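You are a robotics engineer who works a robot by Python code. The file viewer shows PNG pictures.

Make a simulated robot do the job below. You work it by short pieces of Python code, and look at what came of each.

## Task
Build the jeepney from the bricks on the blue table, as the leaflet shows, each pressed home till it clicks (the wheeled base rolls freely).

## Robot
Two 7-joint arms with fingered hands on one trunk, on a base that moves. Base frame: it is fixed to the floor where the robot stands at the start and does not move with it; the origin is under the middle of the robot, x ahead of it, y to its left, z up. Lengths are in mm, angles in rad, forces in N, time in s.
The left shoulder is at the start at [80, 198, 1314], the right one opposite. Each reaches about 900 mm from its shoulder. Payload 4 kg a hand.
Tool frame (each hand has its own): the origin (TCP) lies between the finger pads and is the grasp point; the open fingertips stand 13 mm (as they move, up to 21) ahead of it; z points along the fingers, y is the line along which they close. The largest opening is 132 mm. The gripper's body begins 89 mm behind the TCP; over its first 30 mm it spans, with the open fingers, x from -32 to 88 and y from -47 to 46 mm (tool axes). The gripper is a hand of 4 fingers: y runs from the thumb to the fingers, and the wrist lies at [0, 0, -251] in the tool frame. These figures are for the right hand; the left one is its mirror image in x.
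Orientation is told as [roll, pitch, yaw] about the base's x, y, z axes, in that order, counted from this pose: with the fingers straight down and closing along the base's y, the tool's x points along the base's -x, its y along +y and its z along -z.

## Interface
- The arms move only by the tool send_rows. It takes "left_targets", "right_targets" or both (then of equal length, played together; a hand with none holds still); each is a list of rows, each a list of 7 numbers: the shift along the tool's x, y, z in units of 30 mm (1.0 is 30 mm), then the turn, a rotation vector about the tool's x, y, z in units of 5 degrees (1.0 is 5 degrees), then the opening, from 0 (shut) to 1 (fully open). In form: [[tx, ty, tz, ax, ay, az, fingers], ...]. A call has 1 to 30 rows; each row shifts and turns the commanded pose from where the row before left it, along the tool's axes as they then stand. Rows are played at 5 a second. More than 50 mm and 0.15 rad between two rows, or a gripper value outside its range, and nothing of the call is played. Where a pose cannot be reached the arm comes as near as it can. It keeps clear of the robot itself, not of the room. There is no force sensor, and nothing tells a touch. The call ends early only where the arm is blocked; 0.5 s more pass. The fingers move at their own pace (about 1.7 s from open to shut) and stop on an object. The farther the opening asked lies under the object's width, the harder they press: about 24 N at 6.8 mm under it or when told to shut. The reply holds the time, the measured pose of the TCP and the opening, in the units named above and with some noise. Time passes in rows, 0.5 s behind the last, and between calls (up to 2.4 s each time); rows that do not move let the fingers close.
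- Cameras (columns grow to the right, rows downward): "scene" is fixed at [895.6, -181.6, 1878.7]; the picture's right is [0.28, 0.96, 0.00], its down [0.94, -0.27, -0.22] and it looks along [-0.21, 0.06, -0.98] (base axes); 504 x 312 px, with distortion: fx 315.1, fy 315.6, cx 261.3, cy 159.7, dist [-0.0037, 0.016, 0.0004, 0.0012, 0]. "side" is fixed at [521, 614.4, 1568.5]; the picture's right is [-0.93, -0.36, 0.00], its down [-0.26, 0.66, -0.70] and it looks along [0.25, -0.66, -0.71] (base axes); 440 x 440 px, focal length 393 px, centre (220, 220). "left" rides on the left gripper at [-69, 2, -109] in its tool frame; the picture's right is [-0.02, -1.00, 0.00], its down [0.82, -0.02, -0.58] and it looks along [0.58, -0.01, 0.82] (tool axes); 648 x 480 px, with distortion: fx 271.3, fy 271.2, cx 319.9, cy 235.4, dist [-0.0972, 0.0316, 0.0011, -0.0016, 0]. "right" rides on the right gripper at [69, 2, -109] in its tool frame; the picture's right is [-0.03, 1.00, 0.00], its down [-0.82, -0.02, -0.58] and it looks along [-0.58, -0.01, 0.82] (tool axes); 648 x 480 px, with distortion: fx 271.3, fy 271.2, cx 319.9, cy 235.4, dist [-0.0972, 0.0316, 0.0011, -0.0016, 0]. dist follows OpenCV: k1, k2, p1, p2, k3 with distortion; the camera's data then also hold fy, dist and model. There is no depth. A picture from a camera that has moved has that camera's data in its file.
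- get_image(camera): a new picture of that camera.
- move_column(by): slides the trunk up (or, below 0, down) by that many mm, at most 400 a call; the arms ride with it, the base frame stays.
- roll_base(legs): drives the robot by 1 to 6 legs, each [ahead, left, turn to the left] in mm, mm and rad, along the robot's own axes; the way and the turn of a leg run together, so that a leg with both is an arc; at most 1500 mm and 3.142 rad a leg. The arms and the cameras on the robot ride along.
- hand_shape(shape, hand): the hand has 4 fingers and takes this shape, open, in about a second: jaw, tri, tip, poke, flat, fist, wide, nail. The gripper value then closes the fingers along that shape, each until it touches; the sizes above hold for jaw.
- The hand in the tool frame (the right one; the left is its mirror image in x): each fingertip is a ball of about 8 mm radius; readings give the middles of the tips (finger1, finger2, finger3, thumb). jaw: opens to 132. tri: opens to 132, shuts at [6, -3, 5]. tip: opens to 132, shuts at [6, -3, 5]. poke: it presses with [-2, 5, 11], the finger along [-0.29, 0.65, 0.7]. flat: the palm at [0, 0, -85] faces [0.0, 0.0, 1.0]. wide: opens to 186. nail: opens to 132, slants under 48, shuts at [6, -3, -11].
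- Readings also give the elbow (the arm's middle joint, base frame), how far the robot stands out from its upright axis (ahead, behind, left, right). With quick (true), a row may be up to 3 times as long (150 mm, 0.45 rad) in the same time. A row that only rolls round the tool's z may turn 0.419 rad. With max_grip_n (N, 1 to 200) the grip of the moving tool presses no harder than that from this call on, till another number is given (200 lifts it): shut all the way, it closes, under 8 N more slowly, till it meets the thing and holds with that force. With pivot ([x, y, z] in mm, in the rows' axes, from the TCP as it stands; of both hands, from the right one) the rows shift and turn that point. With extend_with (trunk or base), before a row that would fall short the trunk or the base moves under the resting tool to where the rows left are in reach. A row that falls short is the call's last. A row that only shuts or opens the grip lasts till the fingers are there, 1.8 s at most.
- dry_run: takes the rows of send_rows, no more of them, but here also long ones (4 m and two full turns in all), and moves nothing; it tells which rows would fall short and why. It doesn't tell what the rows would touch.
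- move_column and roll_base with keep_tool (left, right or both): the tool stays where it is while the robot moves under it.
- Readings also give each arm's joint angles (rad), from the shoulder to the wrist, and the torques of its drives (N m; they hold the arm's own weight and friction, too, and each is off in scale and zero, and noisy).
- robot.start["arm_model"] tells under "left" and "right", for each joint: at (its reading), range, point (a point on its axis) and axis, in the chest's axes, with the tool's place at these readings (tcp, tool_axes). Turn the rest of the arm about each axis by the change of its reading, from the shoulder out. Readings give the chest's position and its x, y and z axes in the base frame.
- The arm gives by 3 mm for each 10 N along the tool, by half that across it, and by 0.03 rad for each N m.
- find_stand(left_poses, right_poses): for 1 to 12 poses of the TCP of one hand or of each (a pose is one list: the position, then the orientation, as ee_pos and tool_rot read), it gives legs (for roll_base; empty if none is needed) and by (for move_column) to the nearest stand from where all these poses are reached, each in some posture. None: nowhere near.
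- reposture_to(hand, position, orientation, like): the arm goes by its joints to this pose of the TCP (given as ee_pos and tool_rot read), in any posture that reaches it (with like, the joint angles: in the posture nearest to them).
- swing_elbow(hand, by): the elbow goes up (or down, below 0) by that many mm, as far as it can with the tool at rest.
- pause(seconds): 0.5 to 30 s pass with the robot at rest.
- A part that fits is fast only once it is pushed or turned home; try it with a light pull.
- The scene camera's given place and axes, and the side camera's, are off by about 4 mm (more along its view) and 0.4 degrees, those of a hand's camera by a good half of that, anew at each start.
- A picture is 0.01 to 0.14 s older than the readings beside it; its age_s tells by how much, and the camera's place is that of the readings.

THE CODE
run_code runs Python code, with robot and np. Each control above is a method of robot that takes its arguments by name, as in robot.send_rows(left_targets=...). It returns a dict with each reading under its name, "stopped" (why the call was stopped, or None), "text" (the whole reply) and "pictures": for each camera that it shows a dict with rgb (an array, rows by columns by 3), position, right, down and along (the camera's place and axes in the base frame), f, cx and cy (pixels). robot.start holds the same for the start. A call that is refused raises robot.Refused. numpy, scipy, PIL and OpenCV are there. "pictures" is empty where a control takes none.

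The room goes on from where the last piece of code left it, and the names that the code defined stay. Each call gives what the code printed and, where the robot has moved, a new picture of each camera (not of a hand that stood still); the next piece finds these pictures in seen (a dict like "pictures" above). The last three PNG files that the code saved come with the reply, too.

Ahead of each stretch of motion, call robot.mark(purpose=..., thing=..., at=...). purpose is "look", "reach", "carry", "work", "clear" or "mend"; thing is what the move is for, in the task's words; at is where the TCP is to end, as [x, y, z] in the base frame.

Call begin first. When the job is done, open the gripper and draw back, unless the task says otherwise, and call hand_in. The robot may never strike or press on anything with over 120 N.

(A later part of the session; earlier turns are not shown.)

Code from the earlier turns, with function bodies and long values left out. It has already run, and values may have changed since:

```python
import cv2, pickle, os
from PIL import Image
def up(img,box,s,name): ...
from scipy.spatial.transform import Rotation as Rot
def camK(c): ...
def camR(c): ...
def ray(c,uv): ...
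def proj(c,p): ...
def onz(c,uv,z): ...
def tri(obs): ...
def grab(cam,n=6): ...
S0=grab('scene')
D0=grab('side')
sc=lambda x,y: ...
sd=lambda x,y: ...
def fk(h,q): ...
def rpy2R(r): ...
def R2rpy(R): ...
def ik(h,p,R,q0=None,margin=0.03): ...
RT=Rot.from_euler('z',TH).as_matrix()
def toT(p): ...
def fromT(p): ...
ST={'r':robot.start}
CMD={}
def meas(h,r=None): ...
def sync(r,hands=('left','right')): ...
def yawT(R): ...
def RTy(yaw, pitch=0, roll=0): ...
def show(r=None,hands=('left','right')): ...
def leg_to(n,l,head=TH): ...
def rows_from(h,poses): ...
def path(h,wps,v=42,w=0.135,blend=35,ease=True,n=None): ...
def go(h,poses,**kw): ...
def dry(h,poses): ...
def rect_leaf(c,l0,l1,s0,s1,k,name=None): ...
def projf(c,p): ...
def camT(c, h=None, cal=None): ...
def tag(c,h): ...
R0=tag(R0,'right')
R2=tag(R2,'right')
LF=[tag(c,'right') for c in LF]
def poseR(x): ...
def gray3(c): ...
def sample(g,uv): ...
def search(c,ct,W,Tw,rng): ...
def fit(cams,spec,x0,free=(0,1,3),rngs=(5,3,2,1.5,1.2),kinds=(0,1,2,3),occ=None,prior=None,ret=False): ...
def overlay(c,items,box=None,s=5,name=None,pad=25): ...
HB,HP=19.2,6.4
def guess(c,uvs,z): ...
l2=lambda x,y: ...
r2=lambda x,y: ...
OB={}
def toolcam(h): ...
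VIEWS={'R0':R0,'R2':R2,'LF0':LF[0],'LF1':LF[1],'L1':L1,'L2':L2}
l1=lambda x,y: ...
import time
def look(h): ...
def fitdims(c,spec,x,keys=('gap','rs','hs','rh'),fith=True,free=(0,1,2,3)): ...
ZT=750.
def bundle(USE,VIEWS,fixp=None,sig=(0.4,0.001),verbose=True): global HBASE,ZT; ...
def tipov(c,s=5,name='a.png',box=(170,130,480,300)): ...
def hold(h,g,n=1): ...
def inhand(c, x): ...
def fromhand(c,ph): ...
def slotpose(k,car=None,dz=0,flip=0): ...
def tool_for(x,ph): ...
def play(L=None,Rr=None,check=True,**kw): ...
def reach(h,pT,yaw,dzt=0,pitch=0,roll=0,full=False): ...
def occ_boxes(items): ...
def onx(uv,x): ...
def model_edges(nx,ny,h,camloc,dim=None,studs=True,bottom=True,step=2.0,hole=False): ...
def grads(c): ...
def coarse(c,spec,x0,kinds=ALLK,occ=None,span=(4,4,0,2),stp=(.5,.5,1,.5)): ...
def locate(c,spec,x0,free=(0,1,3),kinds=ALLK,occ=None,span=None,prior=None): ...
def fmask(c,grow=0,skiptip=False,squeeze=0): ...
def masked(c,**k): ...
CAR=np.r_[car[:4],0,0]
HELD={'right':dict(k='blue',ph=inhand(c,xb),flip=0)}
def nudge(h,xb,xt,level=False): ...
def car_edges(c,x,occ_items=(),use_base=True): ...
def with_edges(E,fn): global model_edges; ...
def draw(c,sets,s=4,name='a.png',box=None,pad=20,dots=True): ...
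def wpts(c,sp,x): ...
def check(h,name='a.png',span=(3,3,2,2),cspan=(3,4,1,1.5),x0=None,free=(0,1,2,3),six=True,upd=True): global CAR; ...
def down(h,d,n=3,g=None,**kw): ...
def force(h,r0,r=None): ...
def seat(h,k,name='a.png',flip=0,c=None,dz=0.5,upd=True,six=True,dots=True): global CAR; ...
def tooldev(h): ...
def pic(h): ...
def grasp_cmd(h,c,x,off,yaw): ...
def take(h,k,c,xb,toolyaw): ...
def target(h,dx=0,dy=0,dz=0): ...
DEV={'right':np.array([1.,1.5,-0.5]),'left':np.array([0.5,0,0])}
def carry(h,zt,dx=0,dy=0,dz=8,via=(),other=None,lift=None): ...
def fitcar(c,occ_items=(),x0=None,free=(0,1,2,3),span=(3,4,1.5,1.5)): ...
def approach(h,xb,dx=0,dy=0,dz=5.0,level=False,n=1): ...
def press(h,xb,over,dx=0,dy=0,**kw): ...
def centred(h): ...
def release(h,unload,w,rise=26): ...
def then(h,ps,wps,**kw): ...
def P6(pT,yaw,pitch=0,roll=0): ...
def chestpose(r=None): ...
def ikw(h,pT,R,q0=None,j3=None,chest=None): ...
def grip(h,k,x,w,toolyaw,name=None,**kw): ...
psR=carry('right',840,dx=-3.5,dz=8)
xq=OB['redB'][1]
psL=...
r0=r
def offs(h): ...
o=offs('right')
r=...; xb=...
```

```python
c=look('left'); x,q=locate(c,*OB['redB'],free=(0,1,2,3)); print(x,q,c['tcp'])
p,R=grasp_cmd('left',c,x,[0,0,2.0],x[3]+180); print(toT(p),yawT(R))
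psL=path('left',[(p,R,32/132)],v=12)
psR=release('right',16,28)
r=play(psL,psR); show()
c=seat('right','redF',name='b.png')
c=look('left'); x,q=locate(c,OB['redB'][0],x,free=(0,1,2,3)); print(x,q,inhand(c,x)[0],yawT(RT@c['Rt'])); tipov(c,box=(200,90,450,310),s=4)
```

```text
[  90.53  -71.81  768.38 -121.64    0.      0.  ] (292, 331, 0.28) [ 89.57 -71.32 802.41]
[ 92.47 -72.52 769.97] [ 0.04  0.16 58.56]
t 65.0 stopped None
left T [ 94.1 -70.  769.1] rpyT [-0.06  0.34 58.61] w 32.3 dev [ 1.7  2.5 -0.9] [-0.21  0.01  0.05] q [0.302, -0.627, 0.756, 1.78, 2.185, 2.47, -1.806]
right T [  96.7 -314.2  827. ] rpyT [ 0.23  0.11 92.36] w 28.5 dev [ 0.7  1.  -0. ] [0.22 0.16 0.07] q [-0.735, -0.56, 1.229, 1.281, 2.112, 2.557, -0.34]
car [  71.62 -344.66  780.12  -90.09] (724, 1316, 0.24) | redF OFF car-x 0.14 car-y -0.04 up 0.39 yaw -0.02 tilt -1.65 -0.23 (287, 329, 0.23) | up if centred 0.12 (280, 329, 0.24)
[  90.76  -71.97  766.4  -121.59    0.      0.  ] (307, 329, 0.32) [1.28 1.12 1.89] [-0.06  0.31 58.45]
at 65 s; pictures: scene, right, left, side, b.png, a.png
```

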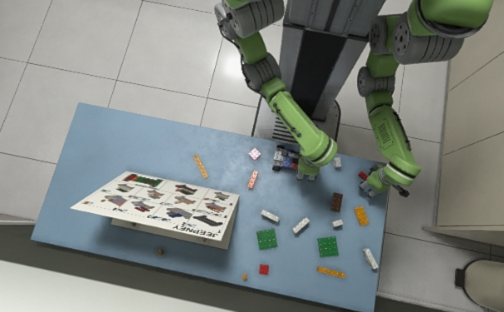

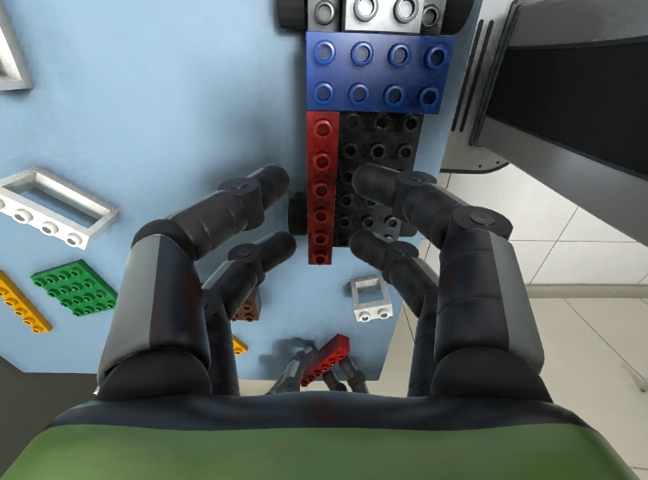

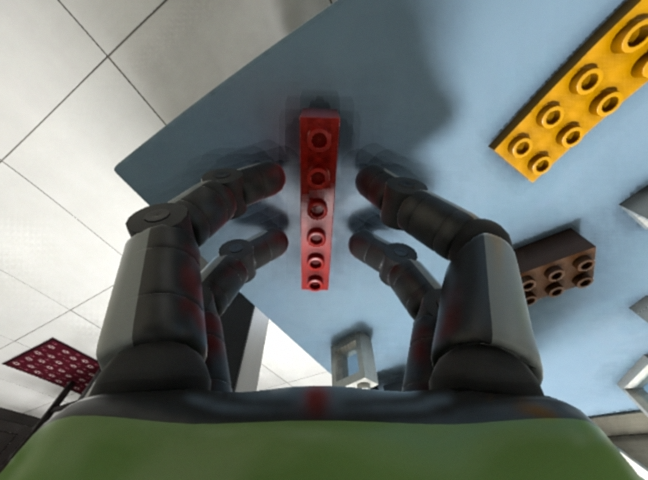

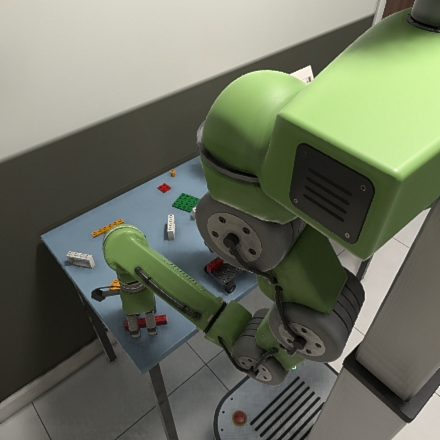

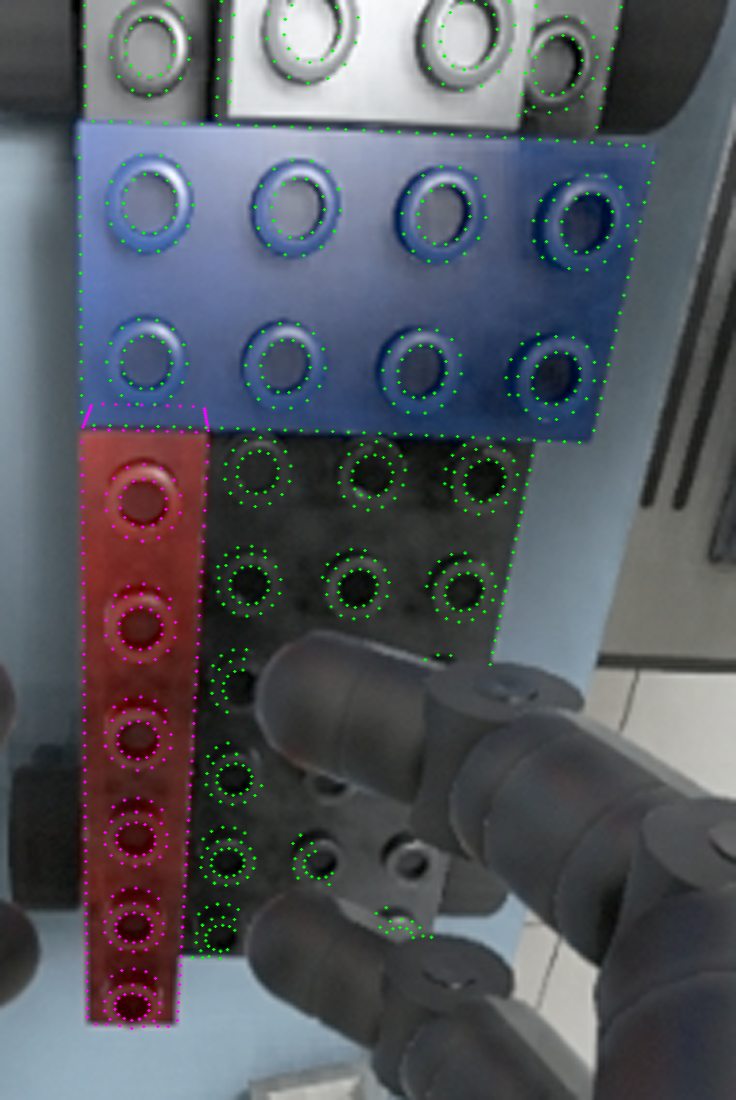

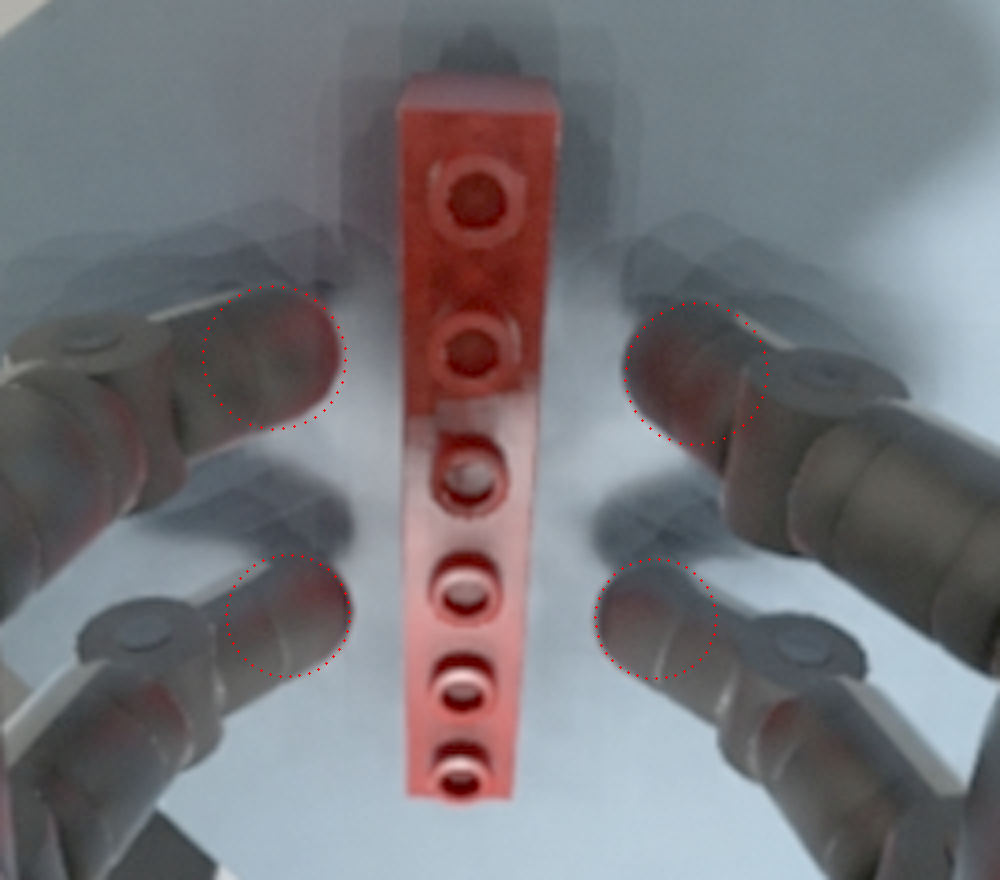

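```python
xredB=x
Ds=robot.get_image(camera='side')['pictures']['side']; Ss=robot.get_image(camera='scene')['pictures']['scene']
def armpts(h,q=None,chest=None):
    cp,cR=chest or chestpose(); p,R,pts,axs=fk(h,ST['r'][h+'_joint angles'] if q is None else q)
    return pts@cR.T+cp, cR@p+cp, cR@R, axs@cR.T
def drawarm(c,box,s,name,radii=(40,40,40)):
    im=cv2.resize(c['rgb'][box[1]:box[3],box[0]:box[2]],None,fx=s,fy=s,interpolation=cv2.INTER_CUBIC)
    for h in ('left','right'):
        pts,p,R,axs=armpts(h)
        for i,x in enumerate(list(pts[3:])+[p-R[:,2]*110]):
            u=(projf(c,x)[0]-box[:2]+.5)*s; d=(x-c['position'])@c['along']
            cv2.circle(im,tuple(int(v) for v in u),3,(255,0,0),-1); cv2.circle(im,tuple(int(v) for v in u),int(40*c['f']/d*s),(255,0,255),1)
        x=(pts[4]+pts[5])/2; u=(projf(c,x)[0]-box[:2]+.5)*s; d=(x-c['position'])@c['along']; cv2.circle(im,tuple(int(v) for v in u),int(40*c['f']/d*s),(0,255,255),1)
    Image.fromarray(im).save(name)
drawarm(Ds,(70,190,300,400),5,'a.png'); drawarm(Ss,(220,40,440,220),5,'b.png')
up(R2['rgb'],(0,0,320,200),4,'c.png')
```

```text
at 65 s; pictures: a.png, b.png, c.png
```

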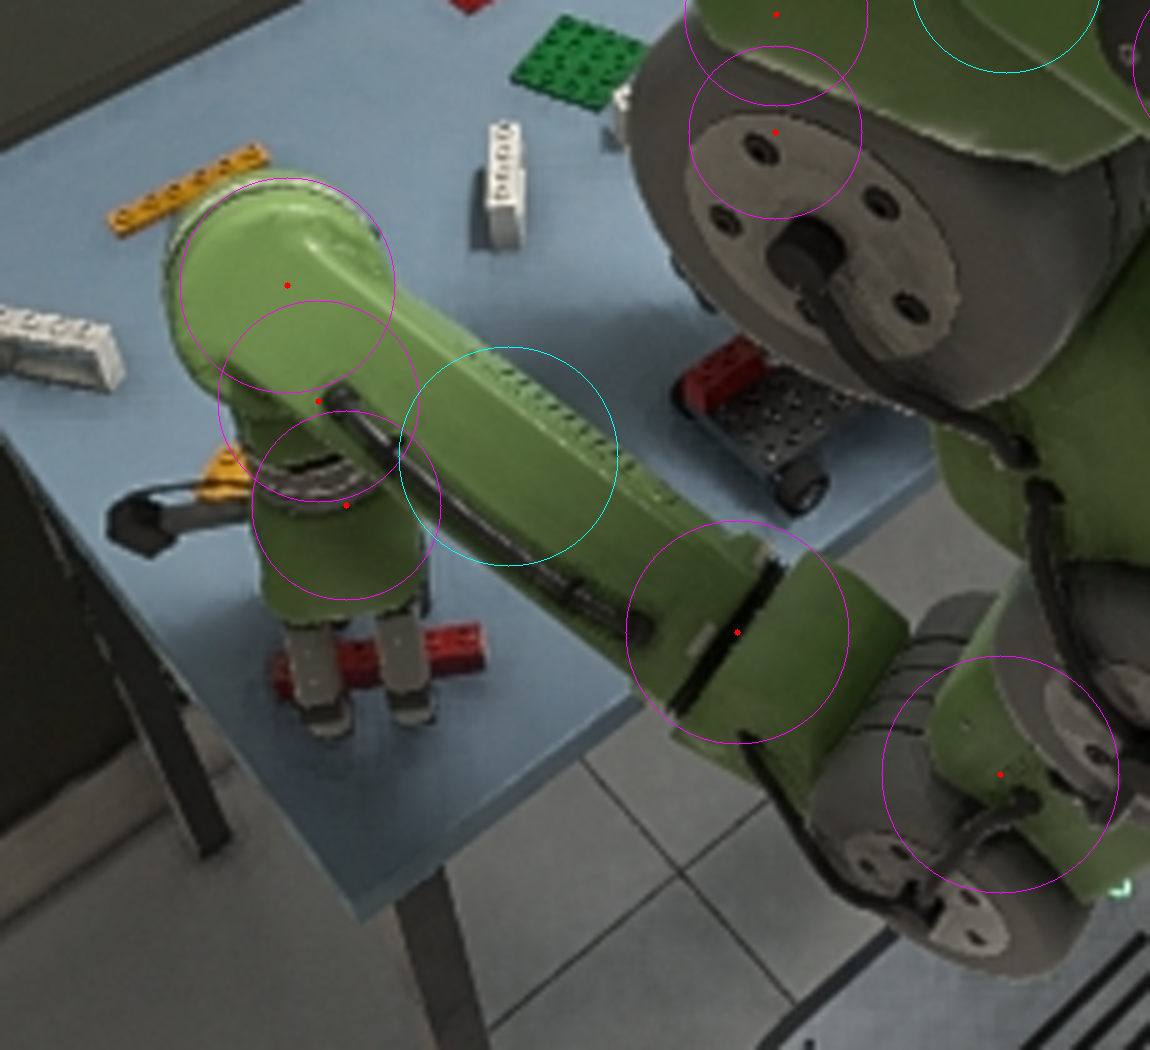

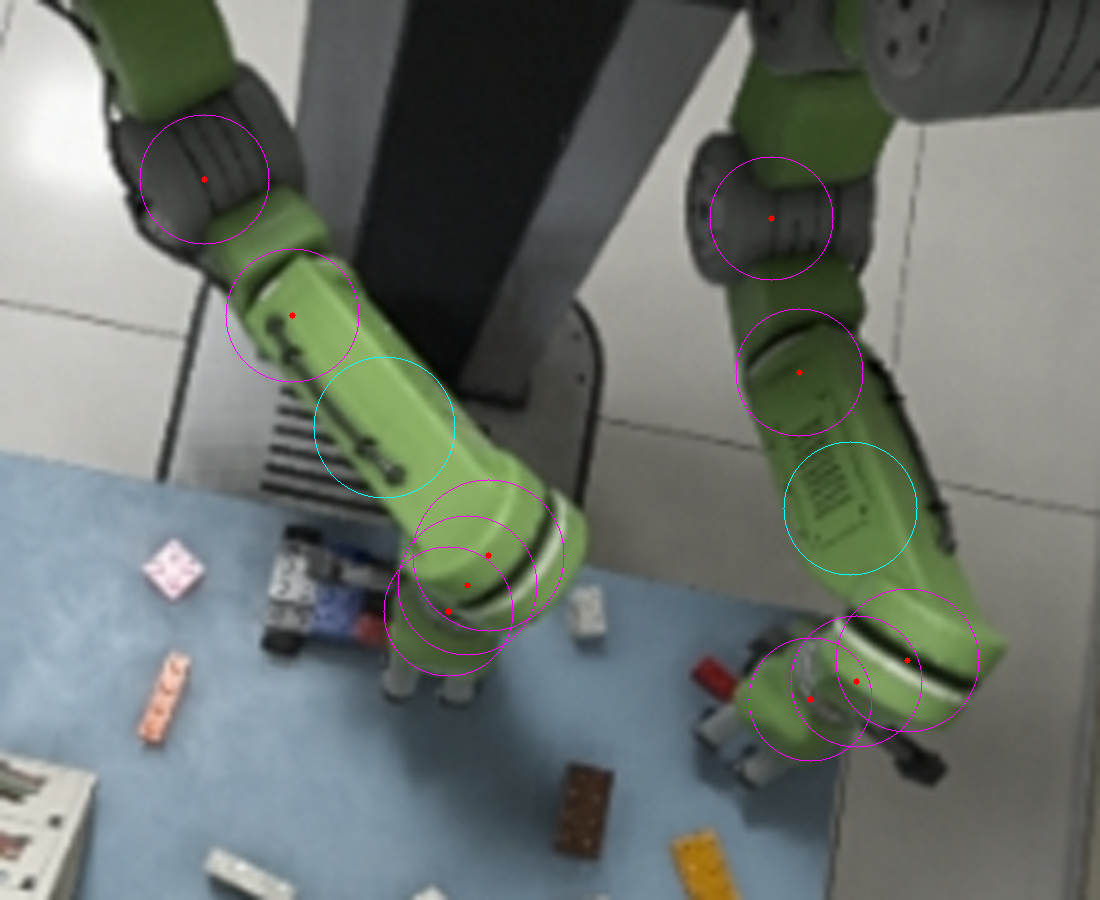

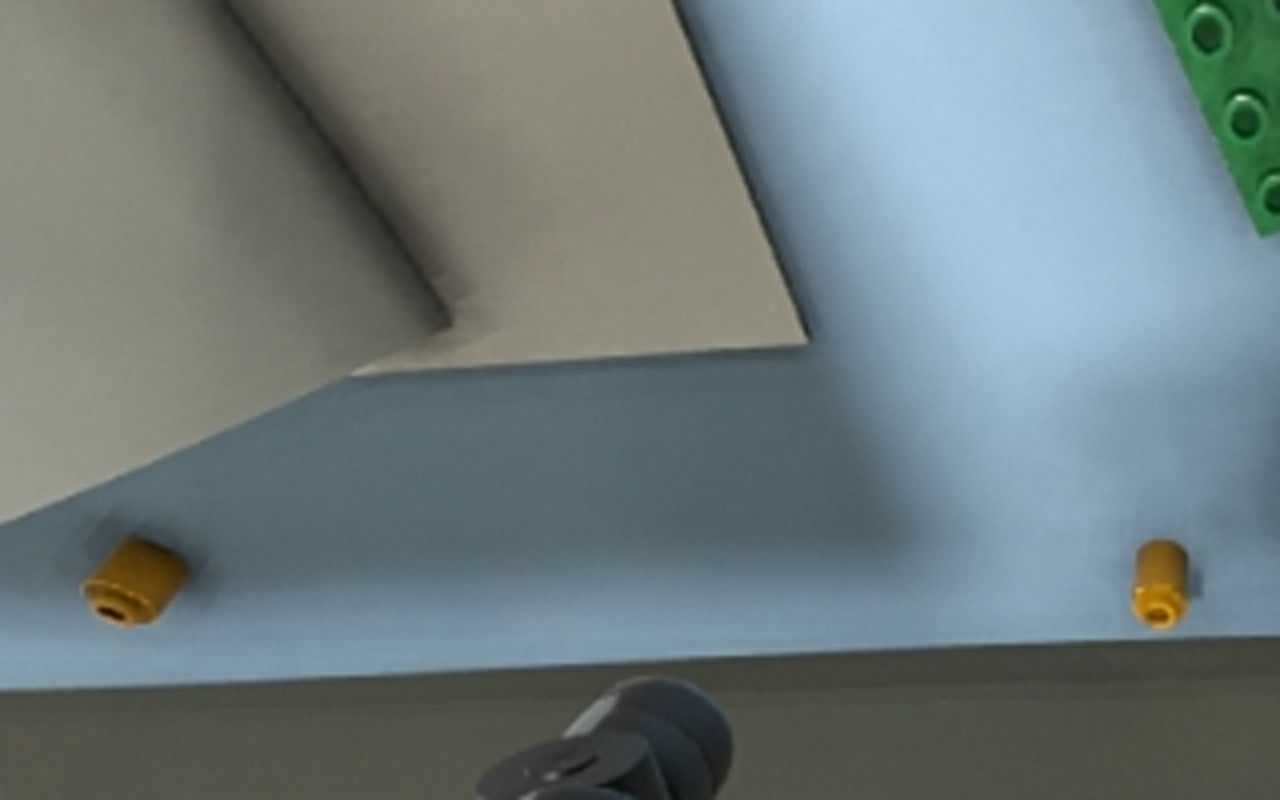

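```python
def boundary(c,u,v0,v1):
    g=c['rgb'][v0:v1,u-3:u+4].astype(float).mean((1,2)); d=np.abs(np.diff(g)); d=np.convolve(d,[1,1,1],'same'); return v0+np.argmax(d)+.5
ln=[]
for c,us,v0,v1 in ((R2,(250,320,380),360,392),(LF[0],(40,70),365,395),(LF[1],(580,610),360,390),(S0,(60,150,220),255,310),(D0,(40,100,160),100,170)):
    ct=camT(c)
    for u in us:
        v=boundary(c,u,v0,v1); d=ray(ct,(u,v))[0]; o=ct['position']; ln.append((o[0],o[2],d[2]/d[0])); print(u,v,[round(o[2]+(nw-o[0])*d[2]/d[0]) for nw in (520,540,560)])
A=np.array([[s,-1]/np.hypot(1,s) for a,b,s in ln]);B=np.array([(s*a-b)/np.hypot(1,s) for a,b,s in ln]); print('wall n,z',np.linalg.lstsq(A,B,rcond=None)[0])
ct=camT(R2)
print('foot corner',onz(ct,[(202,85)],752),'strut foot',onz(ct,[(113,81)],752),'table back',onz(ct,[(100,169),(320,158),(600,157)],749))
for nm,uv in (('lamp1',(289.6,153)),('lamp2',(27.3,152.6))):
    x0=np.r_[onz(ct,[uv],ZT+HB+4.2)[0][:2],ZT+HB,0]
    R2m=masked(R2,grow=-3); x,q=locate(R2m,(0,0,HB),x0,free=(0,1),span=(4,4,0,0)); OB[nm]=[(0,0,HB),x]; print(nm,x0,x,q)
overlay(R2,[OB['lamp1']],s=12,name='a.png',pad=12);overlay(R2,[OB['lamp2']],s=12,name='b.png',pad=12);
c=VIEWS['b3']; up(c['rgb'],(0,120,200,400),4,'c.png'); ct3=camT(c)
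print('leaflet BL from b3',onz(ct3,[(65,135)],752))
```

```text
250 379.5 [994, 993, 993]
320 389.5 [1001, 1001, 1001]
380 378.5 [994, 993, 993]
40 382.5 [1001, 1001, 1001]
70 380.5 [999, 999, 998]
580 375.5 [999, 999, 999]
610 377.5 [1002, 1002, 1002]
60 272.5 [1086, 1003, 920]
150 292.5 [1086, 1003, 921]
220 307.5 [1080, 996, 913]
40 144.5 [1015, 1003, 991]
100 121.5 [1014, 1002, 989]
160 101.5 [1003, 991, 978]
wall n,z [540.53 998.2 ]
foot corner [[ 423.36 -517.15  752.  ]] strut foot [[ 413.55 -600.23  752.  ]] table back [[ 528.69 -701.95  749.  ]
 [ 525.97 -408.13  749.  ]
 [ 526.56  -40.78  749.  ]]
lamp1 [ 494.89 -441.03  768.03    0.  ] [ 495.43 -441.72  768.03    0.      0.      0.  ] (63, 78, 0.29)
lamp2 [ 476.09 -738.87  768.03    0.  ] [ 476.71 -739.41  768.03    0.      0.      0.  ] (72, 78, 0.56)
leaflet BL from b3 [[ 231.22 -519.21  752.  ]]
at 65 s; pictures: a.png, b.png, c.png
```

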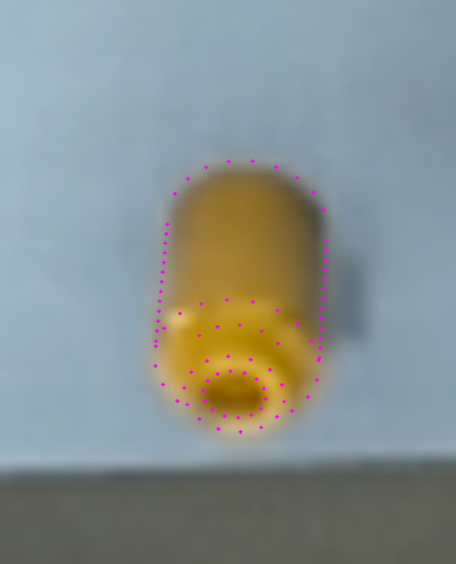

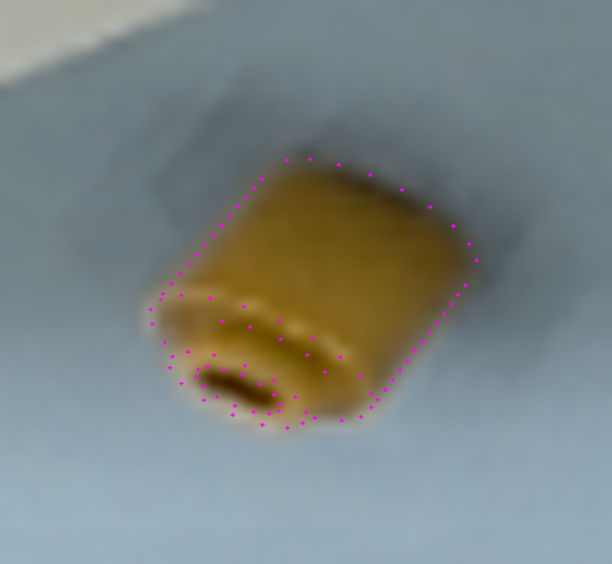

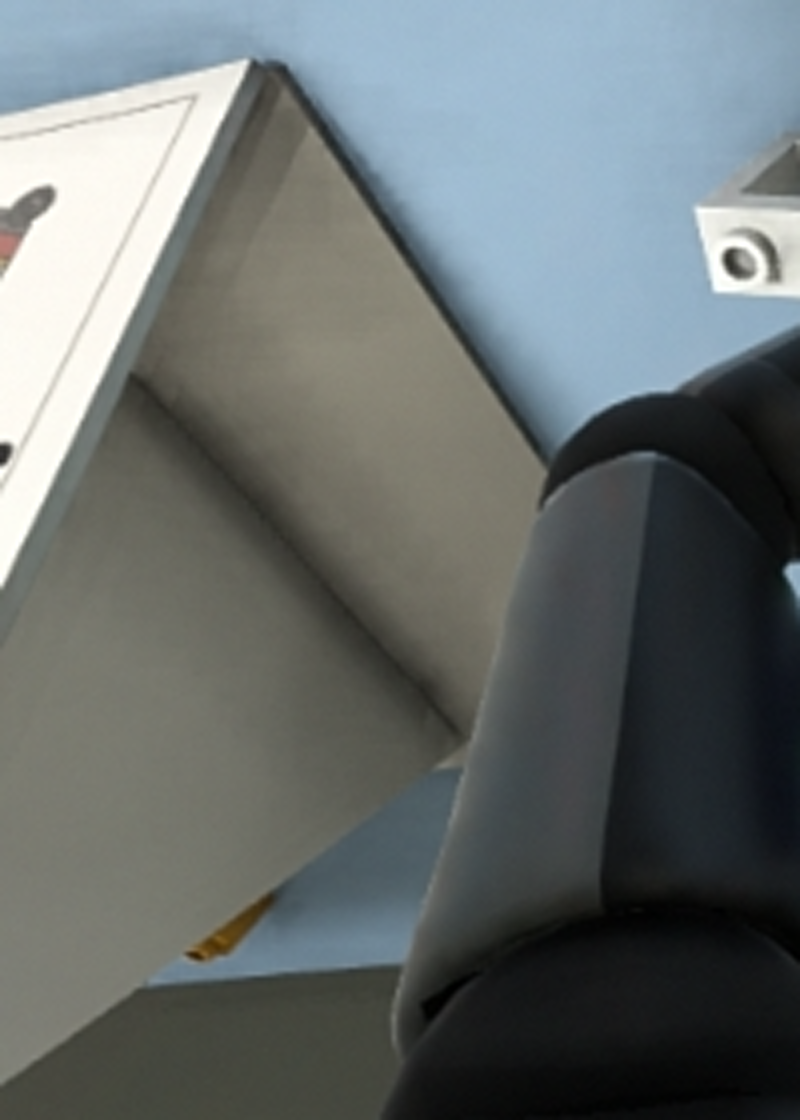

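```python
def onl(ct,uv,l):
    v=ray(ct,uv); return ct['position']+v*((l-ct['position'][1])/v[:,1])[:,None]
print('rib edge R2',onl(camT(R2),[(113,80.5),(88.7,93),(40,113.5),(0,130)],-600))
print('rib edge b3',onl(ct3,[(109,312),(36,367),(0,391)],-600),'junction',onz(ct3,[(33,214),(114,304)],752))
print('board edge b3',onl(ct3,[(62,135),(30,200),(0,266)],-519))
# leaflet corners from the two reading pictures
print('BR',tri([(camT(LF[0]),(198,18)),(camT(R0),(44.5,259))]),'BL',tri([(camT(LF[1]),(451,14.5)),(camT(R0),(273.5,331))]))
print('top l=-519',onl(camT(D0),[(211.5,108)],-519),onz(camT(S0),[(221,241),(70,208)],1012))
up(S0['rgb'],(180,215,250,262),14,'a.png'); up(D0['rgb'],(195,95,265,210),8,'b.png')
```

```text
rib edge R2 [[ 413.16 -600.    751.87]
 [ 403.83 -600.    787.19]
 [ 388.75 -600.    836.52]
 [ 380.45 -600.    865.19]]
rib edge b3 [[ 409.24 -600.    764.62]
 [ 387.73 -600.    840.29]
 [ 380.33 -600.    861.73]] junction [[ 285.89 -601.55  752.  ]
 [ 409.9  -602.91  752.  ]]
board edge b3 [[ 230.62 -519.    754.46]
 [ 259.18 -519.    804.9 ]
 [ 282.16 -519.    843.14]]
BR (array([ 233.11, -938.04,  751.05]), [1.542847033807837, 0.8153499244774705]) BL (array([ 233.95, -516.57,  750.92]), [2.9826068382046786, 1.1484637213445623])
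top l=-519 [[ 386.3  -519.   1009.61]] [[ 376.1  -514.98 1012.  ]
 [ 374.53 -938.51 1012.  ]]
at 65 s; pictures: a.png, b.png
```

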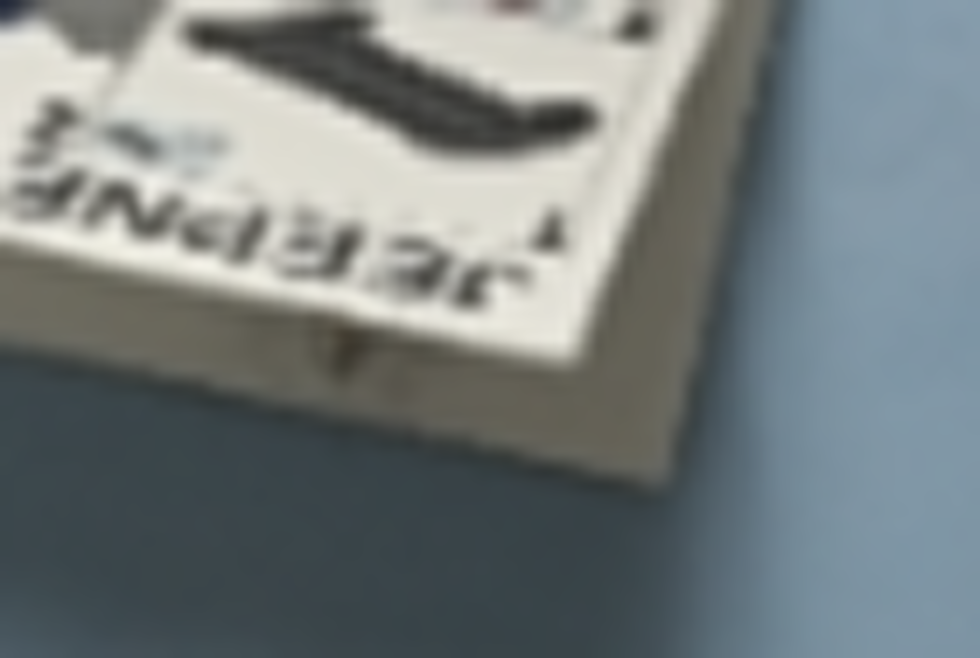

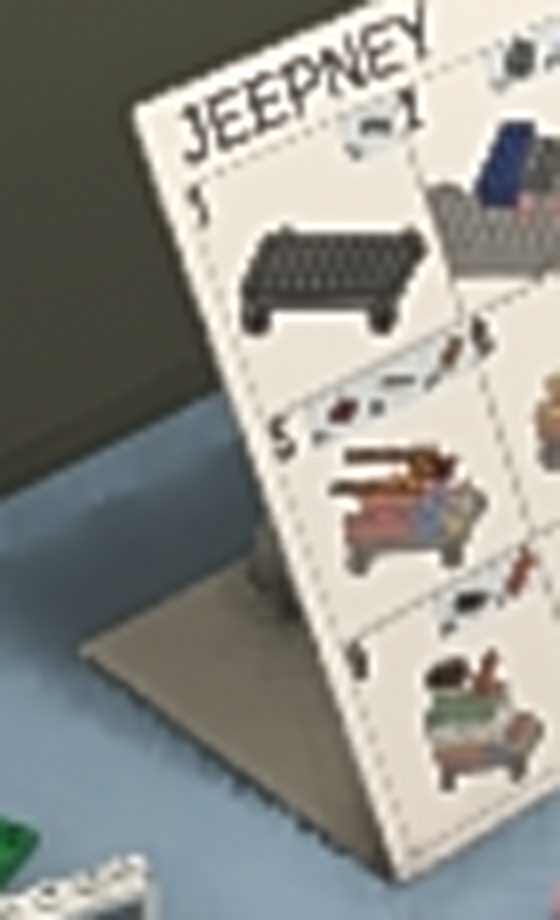

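```python
def segd(P,a,b):
    ab=b-a; t=np.clip(((P-a)@ab)/(ab@ab),0,1); return np.linalg.norm(P-a-t[:,None]*ab,axis=1)
def obst(P):
    nz=P[:,[0,2]]
    d=segd(nz,np.array([233.,753]),np.array([383.,1011]))-3
    dl=np.maximum(0,np.maximum(P[:,1]+517,-939-P[:,1])); board=np.hypot(np.maximum(d,0),dl)
    A,B,C=np.array([233.,753]),np.array([414.,752]),np.array([354.,958])
    ins=((nz-B)@np.array([206,60.])<0)&((nz-A)@np.array([-205,121.])<0)
    dt=np.where(ins,0,np.minimum(segd(nz,B,C),segd(nz,A,C)))
    rib=np.minimum(np.hypot(dt,np.maximum(0,abs(P[:,1]+602)-3)),np.hypot(dt,np.maximum(0,abs(P[:,1]+854)-3)))
    return np.c_[board,rib,540-P[:,0],np.where(P[:,0]>-60,P[:,2]-749,999)]
def handspheres(h,w=28):
    s=1 if h=='right' else -1; S=[]; yt=w/2+8
    yj=np.interp(yt,[0,26,37,74],[17,35,46,70]); yk=np.interp(yt,[0,26,37,74],[38,48,55,60])
    for x in (18,-18):
        for sy in (1,-1):
            S+=[(x,sy*yt,5,8),(x,sy*yj,-15,12),(x,sy*(yj+yk)/2,-30,12),(x,sy*yk,-44,14),(x,sy*(yk+35)/2,-65,14),(x,sy*31,-92,17),(x,sy*28,-122,19)]
    S+=[(s*75,0,-115,22),(s*50,0,-122,18),(0,0,-150,40),(0,0,-181,42),(0,0,-215,48),(0,0,-251,60)]
    return np.array(S,float)
def bodyclear(h,q,chest,w=28,detail=False):
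    pts,p,R,_=armpts(h,q,chest); HS=handspheres(h,w); P=[HS[:,:3]@R.T+p]; r=[HS[:,3]]
    for i,j,r0,r1 in ((1,2,90,72),(2,3,72,65),(3,4,65,50),(4,5,46,50)):
        t=np.linspace(0,1,8); P.append(pts[i]+(pts[j]-pts[i])*t[:,None]); r.append(r0+(r1-r0)*t)
    P=toT(np.vstack(P)); r=np.concatenate(r); D=obst(P)-r[:,None]; D[[0,7,14,21],3]+=20
    if detail: return D.min(0).round(1),D.argmin(0)
    return D.min()
def chestat(n,l,head,z):
    return fromT([n+2*np.cos(np.radians(head)),l,z]),RT@Rot.from_euler('z',np.radians(head)).as_matrix()
def leanR(h,al,be):
    # wrist leans by al toward table direction be (deg), camera on the upper side
    yaw=be if h=='right' else be+180
    ax=np.array([-np.sin(np.radians(be)),np.cos(np.radians(be)),0])
    return RT@Rot.from_rotvec(ax*np.radians(al)).as_matrix()@RT.T@RTy(yaw)
def lamp_tcp(h,R,top,depth=1.0,pair=-18):
    s=1 if h=='right' else -1
    return np.array(top[:3])-[0,0,depth]-RT.T@R@[s*pair,0,5]
res=[]
for h in ('left',):
  for al in (25,35,45,55):
    for be in (95,102,110):
      R=leanR(h,al,be); pT=lamp_tcp(h,R,OB['lamp2'][1])
      for n0 in (-60,0,60):
        for z in (1250,1340,1425):
          ch=chestat(n0,-345,0,z); q,e,_=ikw(h,pT,R,q0=[-0.8,0.5,0.3,0.6,2.2,2.0,1.0],j3=-0.3,chest=ch)
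          if e<1.5: res.append((round(bodyclear(h,q,ch),1),h,al,be,n0,z,q.round(2).tolist(),*bodyclear(h,q,ch,detail=True)))
res.sort(key=lambda a:-a[0])
for al in (25,35,45,55):
    for a in [a for a in res if a[2]==al][:5]: print(a)
```

```text
at 65 s; pictures: none, as the robot has not moved
```

```python
def ik_all(h,pT,R,ch,j3=None,tries=None):
    out=[]
    cp,cR=ch; w=cR.T@(fromT(pT)-R[:,2]*251-cp); az=np.arctan2(w[1]-(198 if h=='left' else -198),w[0]-79)*(1 if h=='left' else -1)
    for q5,q6,q7 in tries or ((2.3,2.0,1.0),(2.3,2.0,-2.0),(1.0,1.5,0),(-1,1.5,2),(-2.3,-2.0,0),(1,-1.5,0)):
        q,e,_=ikw(h,pT,R,q0=[az,0.5,0.3,0.6,q5,q6,q7],j3=j3,chest=ch); out.append((e,q))
    return out
R=leanR('left',45,100); pT=lamp_tcp('left',R,OB['lamp2'][1]); print(pT,RT.T@R, pT-RT.T@R[:,2]*251)
for e,q in ik_all('left',pT,R,chestat(0,-345,0,1250)): print(round(e,1),q)
```

```text
[ 478.31 -748.46  783.29] [[-0.12  0.98  0.12]
 [ 0.7   0.17 -0.7 ]
 [-0.71  0.   -0.71]] [ 447.49 -573.67  960.78]
173.6 [-0.84  0.9  -0.21  1.1   2.84  1.82  2.98]
60.4 [-1.01  0.8  -0.21  1.    2.84  1.06 -2.14]
0.0 [-0.86  0.78  0.39  0.05  0.86 -0.72  0.79]
21.9 [-0.83  1.35 -0.43  0.05 -2.07  0.56  2.98]
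0.0 [-0.86  0.75  0.36  0.16 -2.71  0.77 -2.69]
0.0 [-0.86  0.73  0.24  0.39  0.79 -0.85  0.95]
at 65 s; pictures: none, as the robot has not moved
```

```python
res=[]
t=time.time()
for al in (20,30,40,50):
    for be in (100,108,116):
      R=leanR('left',al,be); pT=lamp_tcp('left',R,OB['lamp2'][1])
      for n0 in (-50,0,60):
        for z in (1250,1340,1425):
          ch=chestat(n0,-335,0,z); e,q=ik_all('left',pT,R,ch,j3=0.0,tries=[(0.8,-0.9,0.9)])[0]
          if e<1.5: res.append((round(bodyclear('left',q,ch),1),al,be,n0,z,q.round(2).tolist(),*bodyclear('left',q,ch,detail=True)))
res.sort(key=lambda a:-a[0])
for al in (20,30,40,50):
    for a in [a for a in res if a[1]==al][:4]: print(a)
res2=[]
for al,be in ((0,90),(10,90),(20,90),(30,90),(40,95),(55,100)):
      R=leanR('right',al,be); pT=lamp_tcp('right',R,OB['lamp2'][1])
      for n0,hd in ((-100,0),(-50,0),(0,0),(-150,40),(-100,40),(-50,40),(0,40)):
        for z in (1250,1340,1425):
          ch=chestat(n0,-345,hd,z); e,q=ik_all('right',pT,R,ch,j3=-0.4,tries=[(2.0,1.6,0)])[0]
          if e<1.5: res2.append((round(bodyclear('right',q,ch),1),al,be,n0,hd,z,q.round(2).tolist(),*bodyclear('right',q,ch,detail=True)))
res2.sort(key=lambda a:-a[0])
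for a in res2[:8]: print(a)
print(time.time()-t)
```

```text
(np.float64(-40.3), 30, 100, 60, 1250, [-1.0, 0.9, 0.0, 0.56, 0.55, -1.15, 1.4], array([-40.3,  38.7,   2.4,  23.4]), array([61, 63, 17,  1]))
(np.float64(-47.4), 30, 116, 60, 1250, [-1.05, 0.84, 0.0, 0.67, 0.36, -1.16, 1.81], array([-47.4,  14.4,   4.6,  23.4]), array([62, 63, 17,  1]))
(np.float64(-47.7), 30, 108, 60, 1250, [-1.02, 0.86, 0.0, 0.63, 0.45, -1.16, 1.61], array([-47.7,  25.7,   3. ,  23.4]), array([61, 63, 17,  1]))
(np.float64(-19.4), 40, 100, 60, 1250, [-0.97, 0.7, 0.0, 0.85, 0.63, -1.08, 1.32], array([-19.4,  37.7,   4.2,  21.4]), array([61, 33, 17,  1]))
(np.float64(-33.2), 40, 108, 60, 1250, [-1.01, 0.67, 0.0, 0.91, 0.49, -1.06, 1.54], array([-33.2,  17.8,   6.3,  21.4]), array([62, 33, 17,  1]))
(np.float64(-35.7), 40, 100, 0, 1250, [-0.89, 1.03, -0.02, 0.24, 0.73, -0.79, 0.96], array([-35.7,  37.1,   4.6,  21.5]), array([62, 33, 17,  8]))
(np.float64(-43.3), 40, 116, 0, 1250, [-0.96, 0.84, 0.0, 0.6, 0.38, -0.87, 1.56], array([-43.3,  -1. ,   9.2,  21.4]), array([63, 33, 17,  1]))
(np.float64(0.5), 50, 100, 60, 1250, [-0.94, 0.58, 0.0, 0.97, 0.73, -0.92, 1.15], array([ 0.5, 33.2,  6. , 18.9]), array([62, 33, 17,  1]))
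(np.float64(-12.0), 50, 100, 0, 1250, [-0.86, 0.78, 0.0, 0.6, 0.87, -0.82, 0.88], array([-12. ,  33.2,   6. ,  18.9]), array([62, 33, 17,  1]))
(np.float64(-15.2), 50, 108, 60, 1250, [-0.99, 0.54, 0.0, 1.03, 0.53, -0.86, 1.4], array([-15.2,   9.1,   9.5,  18.9]), array([63, 33, 17,  1]))
(np.float64(-24.1), 50, 108, 0, 1250, [-0.9, 0.71, 0.0, 0.74, 0.65, -0.77, 1.17], array([-24.1,   9.1,   9.5,  18.9]), array([62, 33, 17,  1]))
(np.float64(2.8), 0, 90, -100, 40, 1425, [1.38, 0.86, -0.4, 0.69, 2.76, 1.36, -1.06], array([ 6. , 68.7,  2.8, 26. ]), array([62,  3, 24, 22]))
(np.float64(-0.4), 0, 90, -50, 0, 1425, [0.45, 0.83, -0.4, 0.74, 2.75, 1.38, -0.84], array([-0.4, 68.7,  2.8, 26. ]), array([62,  3, 24, 22]))
(np.float64(-3.9), 20, 90, -150, 40, 1425, [1.17, 0.85, -0.4, 0.67, 2.45, 1.16, -0.6], array([-3.9, 62.9,  2.8, 24.8]), array([62, 62, 24, 15]))
(np.float64(-7.4), 10, 90, -100, 40, 1425, [1.3, 0.69, -0.4, 0.99, 2.59, 1.4, -0.95], array([-7.4, 63.4,  2.8, 25.7]), array([62, 60, 24, 22]))
(np.float64(-7.6), 0, 90, -50, 40, 1425, [1.44, 0.63, -0.4, 1.08, 2.68, 1.57, -1.21], array([-7.6, 68.7,  2.8, 26. ]), array([61,  3, 24, 22]))
(np.float64(-9.6), 10, 90, -50, 0, 1425, [0.36, 0.72, -0.4, 0.94, 2.56, 1.42, -0.71], array([-9.6, 75.1,  2.8, 25.7]), array([62, 61, 24, 22]))
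(np.float64(-14.2), 0, 90, 0, 0, 1425, [0.5, 0.59, -0.4, 1.15, 2.67, 1.6, -0.97], array([-14.2,  68.7,   2.8,  26. ]), array([62,  3, 24, 22]))
(np.float64(-14.2), 0, 90, 0, 40, 1425, [1.52, 0.49, -0.4, 1.3, 2.64, 1.67, -1.33], array([-14.2,  53.4,   2.8,  26. ]), array([61, 59, 24, 22]))
32.11481165885925
at 65 s; pictures: none, as the robot has not moved
```

```python
for al in (0,5,8,12):
  for l0 in (-345,-320):
    R=leanR('right',-al,0); pT=lamp_tcp('right',R,OB['lamp1'][1]); ch=chestat(-160,l0,0,1250)
    e,q=ik_all('right',pT,R,ch,j3=0.3,tries=[(2.4,1.9,1.5)])[0]; print(al,l0,round(e,1),q,bodyclear('right',q,ch,detail=True),pT)
res=[]
for yw in (180,200,220,235):
  for al in (0,):
    R=RTy(yw); pT=lamp_tcp('left',R,OB['lamp2'][1])
    for n0,hd in ((30,0),(70,0),(0,-30),(-20,-45)):
      for l0 in (-470,-510,-550,-590):
        for j3 in (0.1,-0.3):
          ch=chestat(n0,l0,hd,1425); e,q=ik_all('left',pT,R,ch,j3=j3,tries=[(2.6,1.5,1.5)])[0]
          if e<1.5: d=bodyclear('left',q,ch,detail=True); res.append((round(d[0].min(),1),yw,n0,hd,l0,j3,q.round(2).tolist(),*d))
res.sort(key=lambda a:-a[0])
for a in res[:14]: print(a)
```

```text
0 -345 0.0 [-0.18  0.65  0.3   0.66  2.5   1.96  1.11] (array([10.1, 98.6,  2.6, 26. ]), array([61, 60, 33,  1])) [ 477.43 -441.72  772.03]
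0 -320 0.0 [-0.14  0.63  0.3   0.69  2.49  1.99  1.05] (array([ 14.8, 103.5,   2.6,  26. ]), array([61, 60, 33, 15])) [ 477.43 -441.72  772.03]
5 -345 0.0 [-0.19  0.54  0.3   0.84  2.49  1.95  1.12] (array([11.4, 97.2, 24.8, 22.8]), array([62, 61, 33,  1])) [ 477.07 -441.72  770.44]
5 -320 0.0 [-0.14  0.53  0.3   0.87  2.48  1.97  1.07] (array([ 15.3, 101.7,  24.8,  22.8]), array([62, 61, 33,  1])) [ 477.07 -441.72  770.44]
8 -345 0.0 [-0.19  0.49  0.3   0.93  2.49  1.92  1.14] (array([12.9, 96.6, 35.3, 20.8]), array([62, 61, 15,  1])) [ 476.91 -441.72  769.48]
8 -320 0.0 [-0.14  0.47  0.3   0.96  2.49  1.94  1.08] (array([ 16.8, 101.4,  35.3,  20.8]), array([62, 61, 15,  1])) [ 476.91 -441.72  769.48]
12 -345 0.0 [-0.2   0.42  0.3   1.03  2.5   1.87  1.17] (array([15.3, 97.9, 36.6, 18.1]), array([63, 61, 14,  1])) [ 476.79 -441.72  768.18]
12 -320 0.0 [-0.15  0.41  0.3   1.05  2.51  1.89  1.11] (array([ 18.1, 102.1,  36.6,  18.1]), array([63, 62, 14,  1])) [ 476.79 -441.72  768.18]
(np.float64(14.3), 220, 0, -30, -470, -0.3, [-0.43, 0.93, -0.3, 0.4, 2.81, 1.21, 2.89], array([14.3, 37.7, 17.1, 26. ]), array([63, 28, 33,  8]))
(np.float64(13.1), 220, 70, 0, -550, 0.1, [-0.91, 0.77, 0.04, 0.2, 2.82, 1.19, 2.85], array([13.1, 38.3, 18.3, 26.5]), array([63, 28, 33,  8]))
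(np.float64(11.7), 220, 70, 0, -550, -0.3, [-0.91, 0.91, -0.3, 0.45, 2.8, 1.24, 2.83], array([11.7, 37.7, 17.1, 26. ]), array([63, 28, 33,  8]))
(np.float64(11.1), 235, 30, 0, -590, -0.3, [-0.79, 0.91, -0.29, 0.44, 2.8, 1.24, 2.98], array([11.1, 36.7, 11.4, 26.2]), array([63, 28,  3,  8]))
(np.float64(10.5), 220, 30, 0, -590, 0.1, [-0.79, 0.74, 0.09, 0.18, 2.82, 1.19, 2.74], array([10.5, 37.7, 17.3, 26.1]), array([63, 28, 33, 22]))
(np.float64(10.0), 200, 0, -30, -470, 0.1, [-0.43, 0.68, 0.1, 0.29, 2.79, 1.26, 2.52], array([10. , 59. , 20.2, 26. ]), array([63, 28, 33, 22]))
(np.float64(8.1), 200, 70, 0, -550, 0.1, [-0.91, 0.67, 0.1, 0.31, 2.79, 1.27, 2.47], array([ 8.1, 59. , 20.2, 26. ]), array([63, 28, 33, 22]))
(np.float64(6.5), 200, 0, -30, -470, -0.3, [-0.43, 0.82, -0.3, 0.62, 2.76, 1.35, 2.49], array([ 6.5, 59. , 20.2, 26. ]), array([62, 28, 33,  8]))
(np.float64(5.6), 180, 0, -30, -470, 0.1, [-0.42, 0.61, 0.1, 0.44, 2.76, 1.35, 2.14], array([ 5.6, 64.4, 21.3, 26. ]), array([62, 17, 33, 22]))
(np.float64(5.1), 220, 30, 0, -590, -0.3, [-0.79, 0.84, -0.3, 0.58, 2.77, 1.32, 2.69], array([ 5.1, 37.7, 17.1, 26. ]), array([62, 28, 33,  8]))
(np.float64(4.6), 200, 70, 0, -550, -0.3, [-0.91, 0.82, -0.3, 0.63, 2.76, 1.35, 2.44], array([ 4.6, 59. , 20.2, 26. ]), array([62, 28, 33,  8]))
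(np.float64(3.9), 180, 70, 0, -550, 0.1, [-0.9, 0.6, 0.1, 0.44, 2.76, 1.35, 2.09], array([ 3.9, 64.4, 21.3, 26. ]), array([62, 17, 33, 22]))
(np.float64(2.6), 200, 30, 0, -590, 0.1, [-0.79, 0.62, 0.1, 0.4, 2.77, 1.33, 2.34], array([ 2.6, 59. , 20.2, 26. ]), array([63, 28, 33, 22]))
(np.float64(2.3), 180, 0, -30, -470, -0.3, [-0.42, 0.77, -0.3, 0.71, 2.74, 1.4, 2.12], array([ 2.3, 64.4, 21.3, 26. ]), array([62, 17, 33,  8]))
at 65 s; pictures: none, as the robot has not moved
```

```python
xb=grip('left','redN',xredB,0,90)
DEV['left']=np.array([1.,1.,-1.])
psL=carry('left',842,dx=-3.5,dz=8)
psR=path('right',[(CMD['right'][0]+RT@[25,-8,16],None,None),(fromT([392,-425,838]),leanR('right',-8,0),30/132)],blend=25)
r=play(psL,psR); show()
xb=check('left')
```

```text
w 14.0 [[-17.9, 12.1, 4.3], [18.3, 11.5, 3.8], [17.8, -12.9, 3.4], [-17.8, -13.5, 3.4]]
[  92.18  -72.93  767.97 -122.34    0.      0.  ] (303, 329, 0.31) [  92.2   -72.86  768.05 -122.31   -0.84    0.22] (304, 329, 0.29) in hand [ 1.3  -0.57  0.13]
flip (np.float64(0.6906950342559526), 0)
Traceback (most recent call last):
  File "code57", line 6, in <module>
    r=play(psL,psR); show()
  File "code19", line 11, in play
    if 'fall short' in d: raise RuntimeError(d)
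                          ^^^^^^^^^^^^^^^^^^^^^
RuntimeError: left hand would fall short: row 3, 4, 5, 6, 7, 8 (row 3: the arm would meet the robot's body; short by 28.0 mm and 0.07 rad; no clear posture reaches the last pose from here; it does with the base 100.0 mm ahead and 0.0 to the left; it does with the tool turned by [-0.244, -0.087, 0.0] rad about the base axes; with extend_with the robot looks for a place from which the rows are in reach)
left fingertips at the last pose, as now bent (base frame): [[695.0, 67.0, 803.0], [678.0, 35.0, 803.0], [701.0, 24.0, 804.0], [717.0, 56.0, 803.0]]
right fingertips at the last pose, as now bent (base frame): [[942.0, -192.0, 831.0], [974.0, -209.0, 835.0], [953.0, -248.0, 835.0], [921.0, -231.0, 830.0]]
at 67 s; pictures: scene, left, side
```

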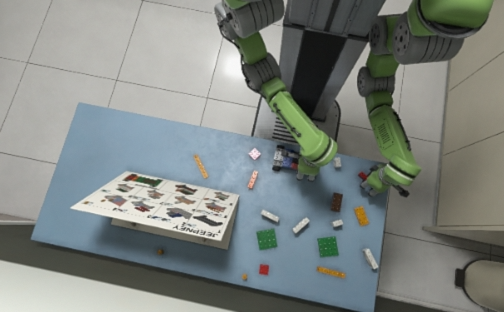

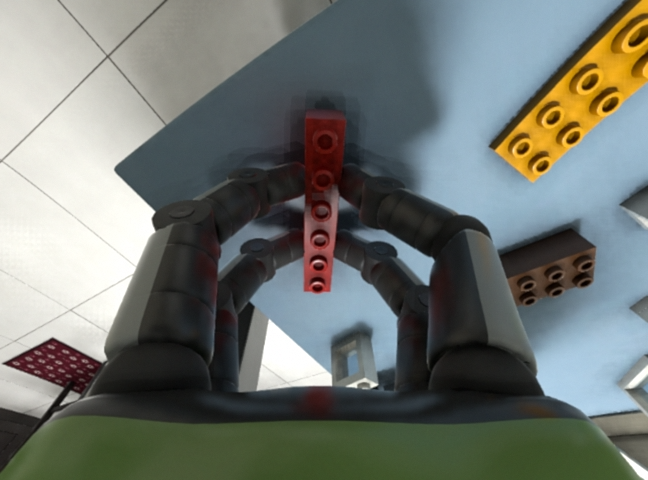

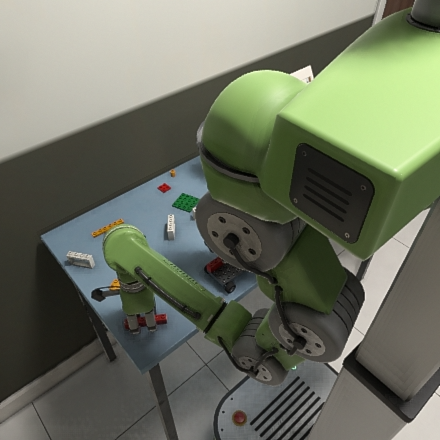

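```python
def dry2(L,Rr):
    N=max(len(L),len(Rr)); L=L+[L[-1]]*(N-len(L)); Rr=Rr+[Rr[-1]]*(N-len(Rr))
    t=robot.dry_run(left_targets=rows_from('left',L[:30]),right_targets=rows_from('right',Rr[:30]))['text']; return '\n'.join(s for s in t.split('\n') if 'fingertips' not in s)
psL=carry('left',836,dx=-3.5,dz=8,lift=790,via=[(122,-105,822),(105,-210,838)])
t=dry2(psL,psR); print(t)
if 'short' not in t:
    r=play(psL,psR); show(); xb=check('left')
```

```text
every row is in reach
t 70.2 stopped None
left T [  45.8 -305.4  806.6] rpyT [-0.34  0.4  90.41] w 14.0 dev [-0.1  3.3 -1.7] [ 0.04 -0.06 -0.28] q [-0.679, -0.579, 0.714, 1.922, 1.902, 2.8, -0.55]
right T [ 390.2 -424.8  838.4] rpyT [-0.11 -8.02 -0.23] w 29.7 dev [-1.8  0.2  0.4] [-0.11 -0.02 -0.25] q [-0.229, 0.415, 0.494, 0.99, 2.332, 2.201, 1.011]
brick [  46.95 -309.52  807.74  -90.26    0.72    0.33] (275, 329, 0.32) in hand [ 1.29 -0.78  0.14]
car [  73.34 -345.65  781.22  -90.08] (571, 1340, 0.33)
OFF car-x -4.03 car-y -2.41 up 7.43 yaw -0.18
at 70 s; pictures: scene, right, left, side, a.png
```

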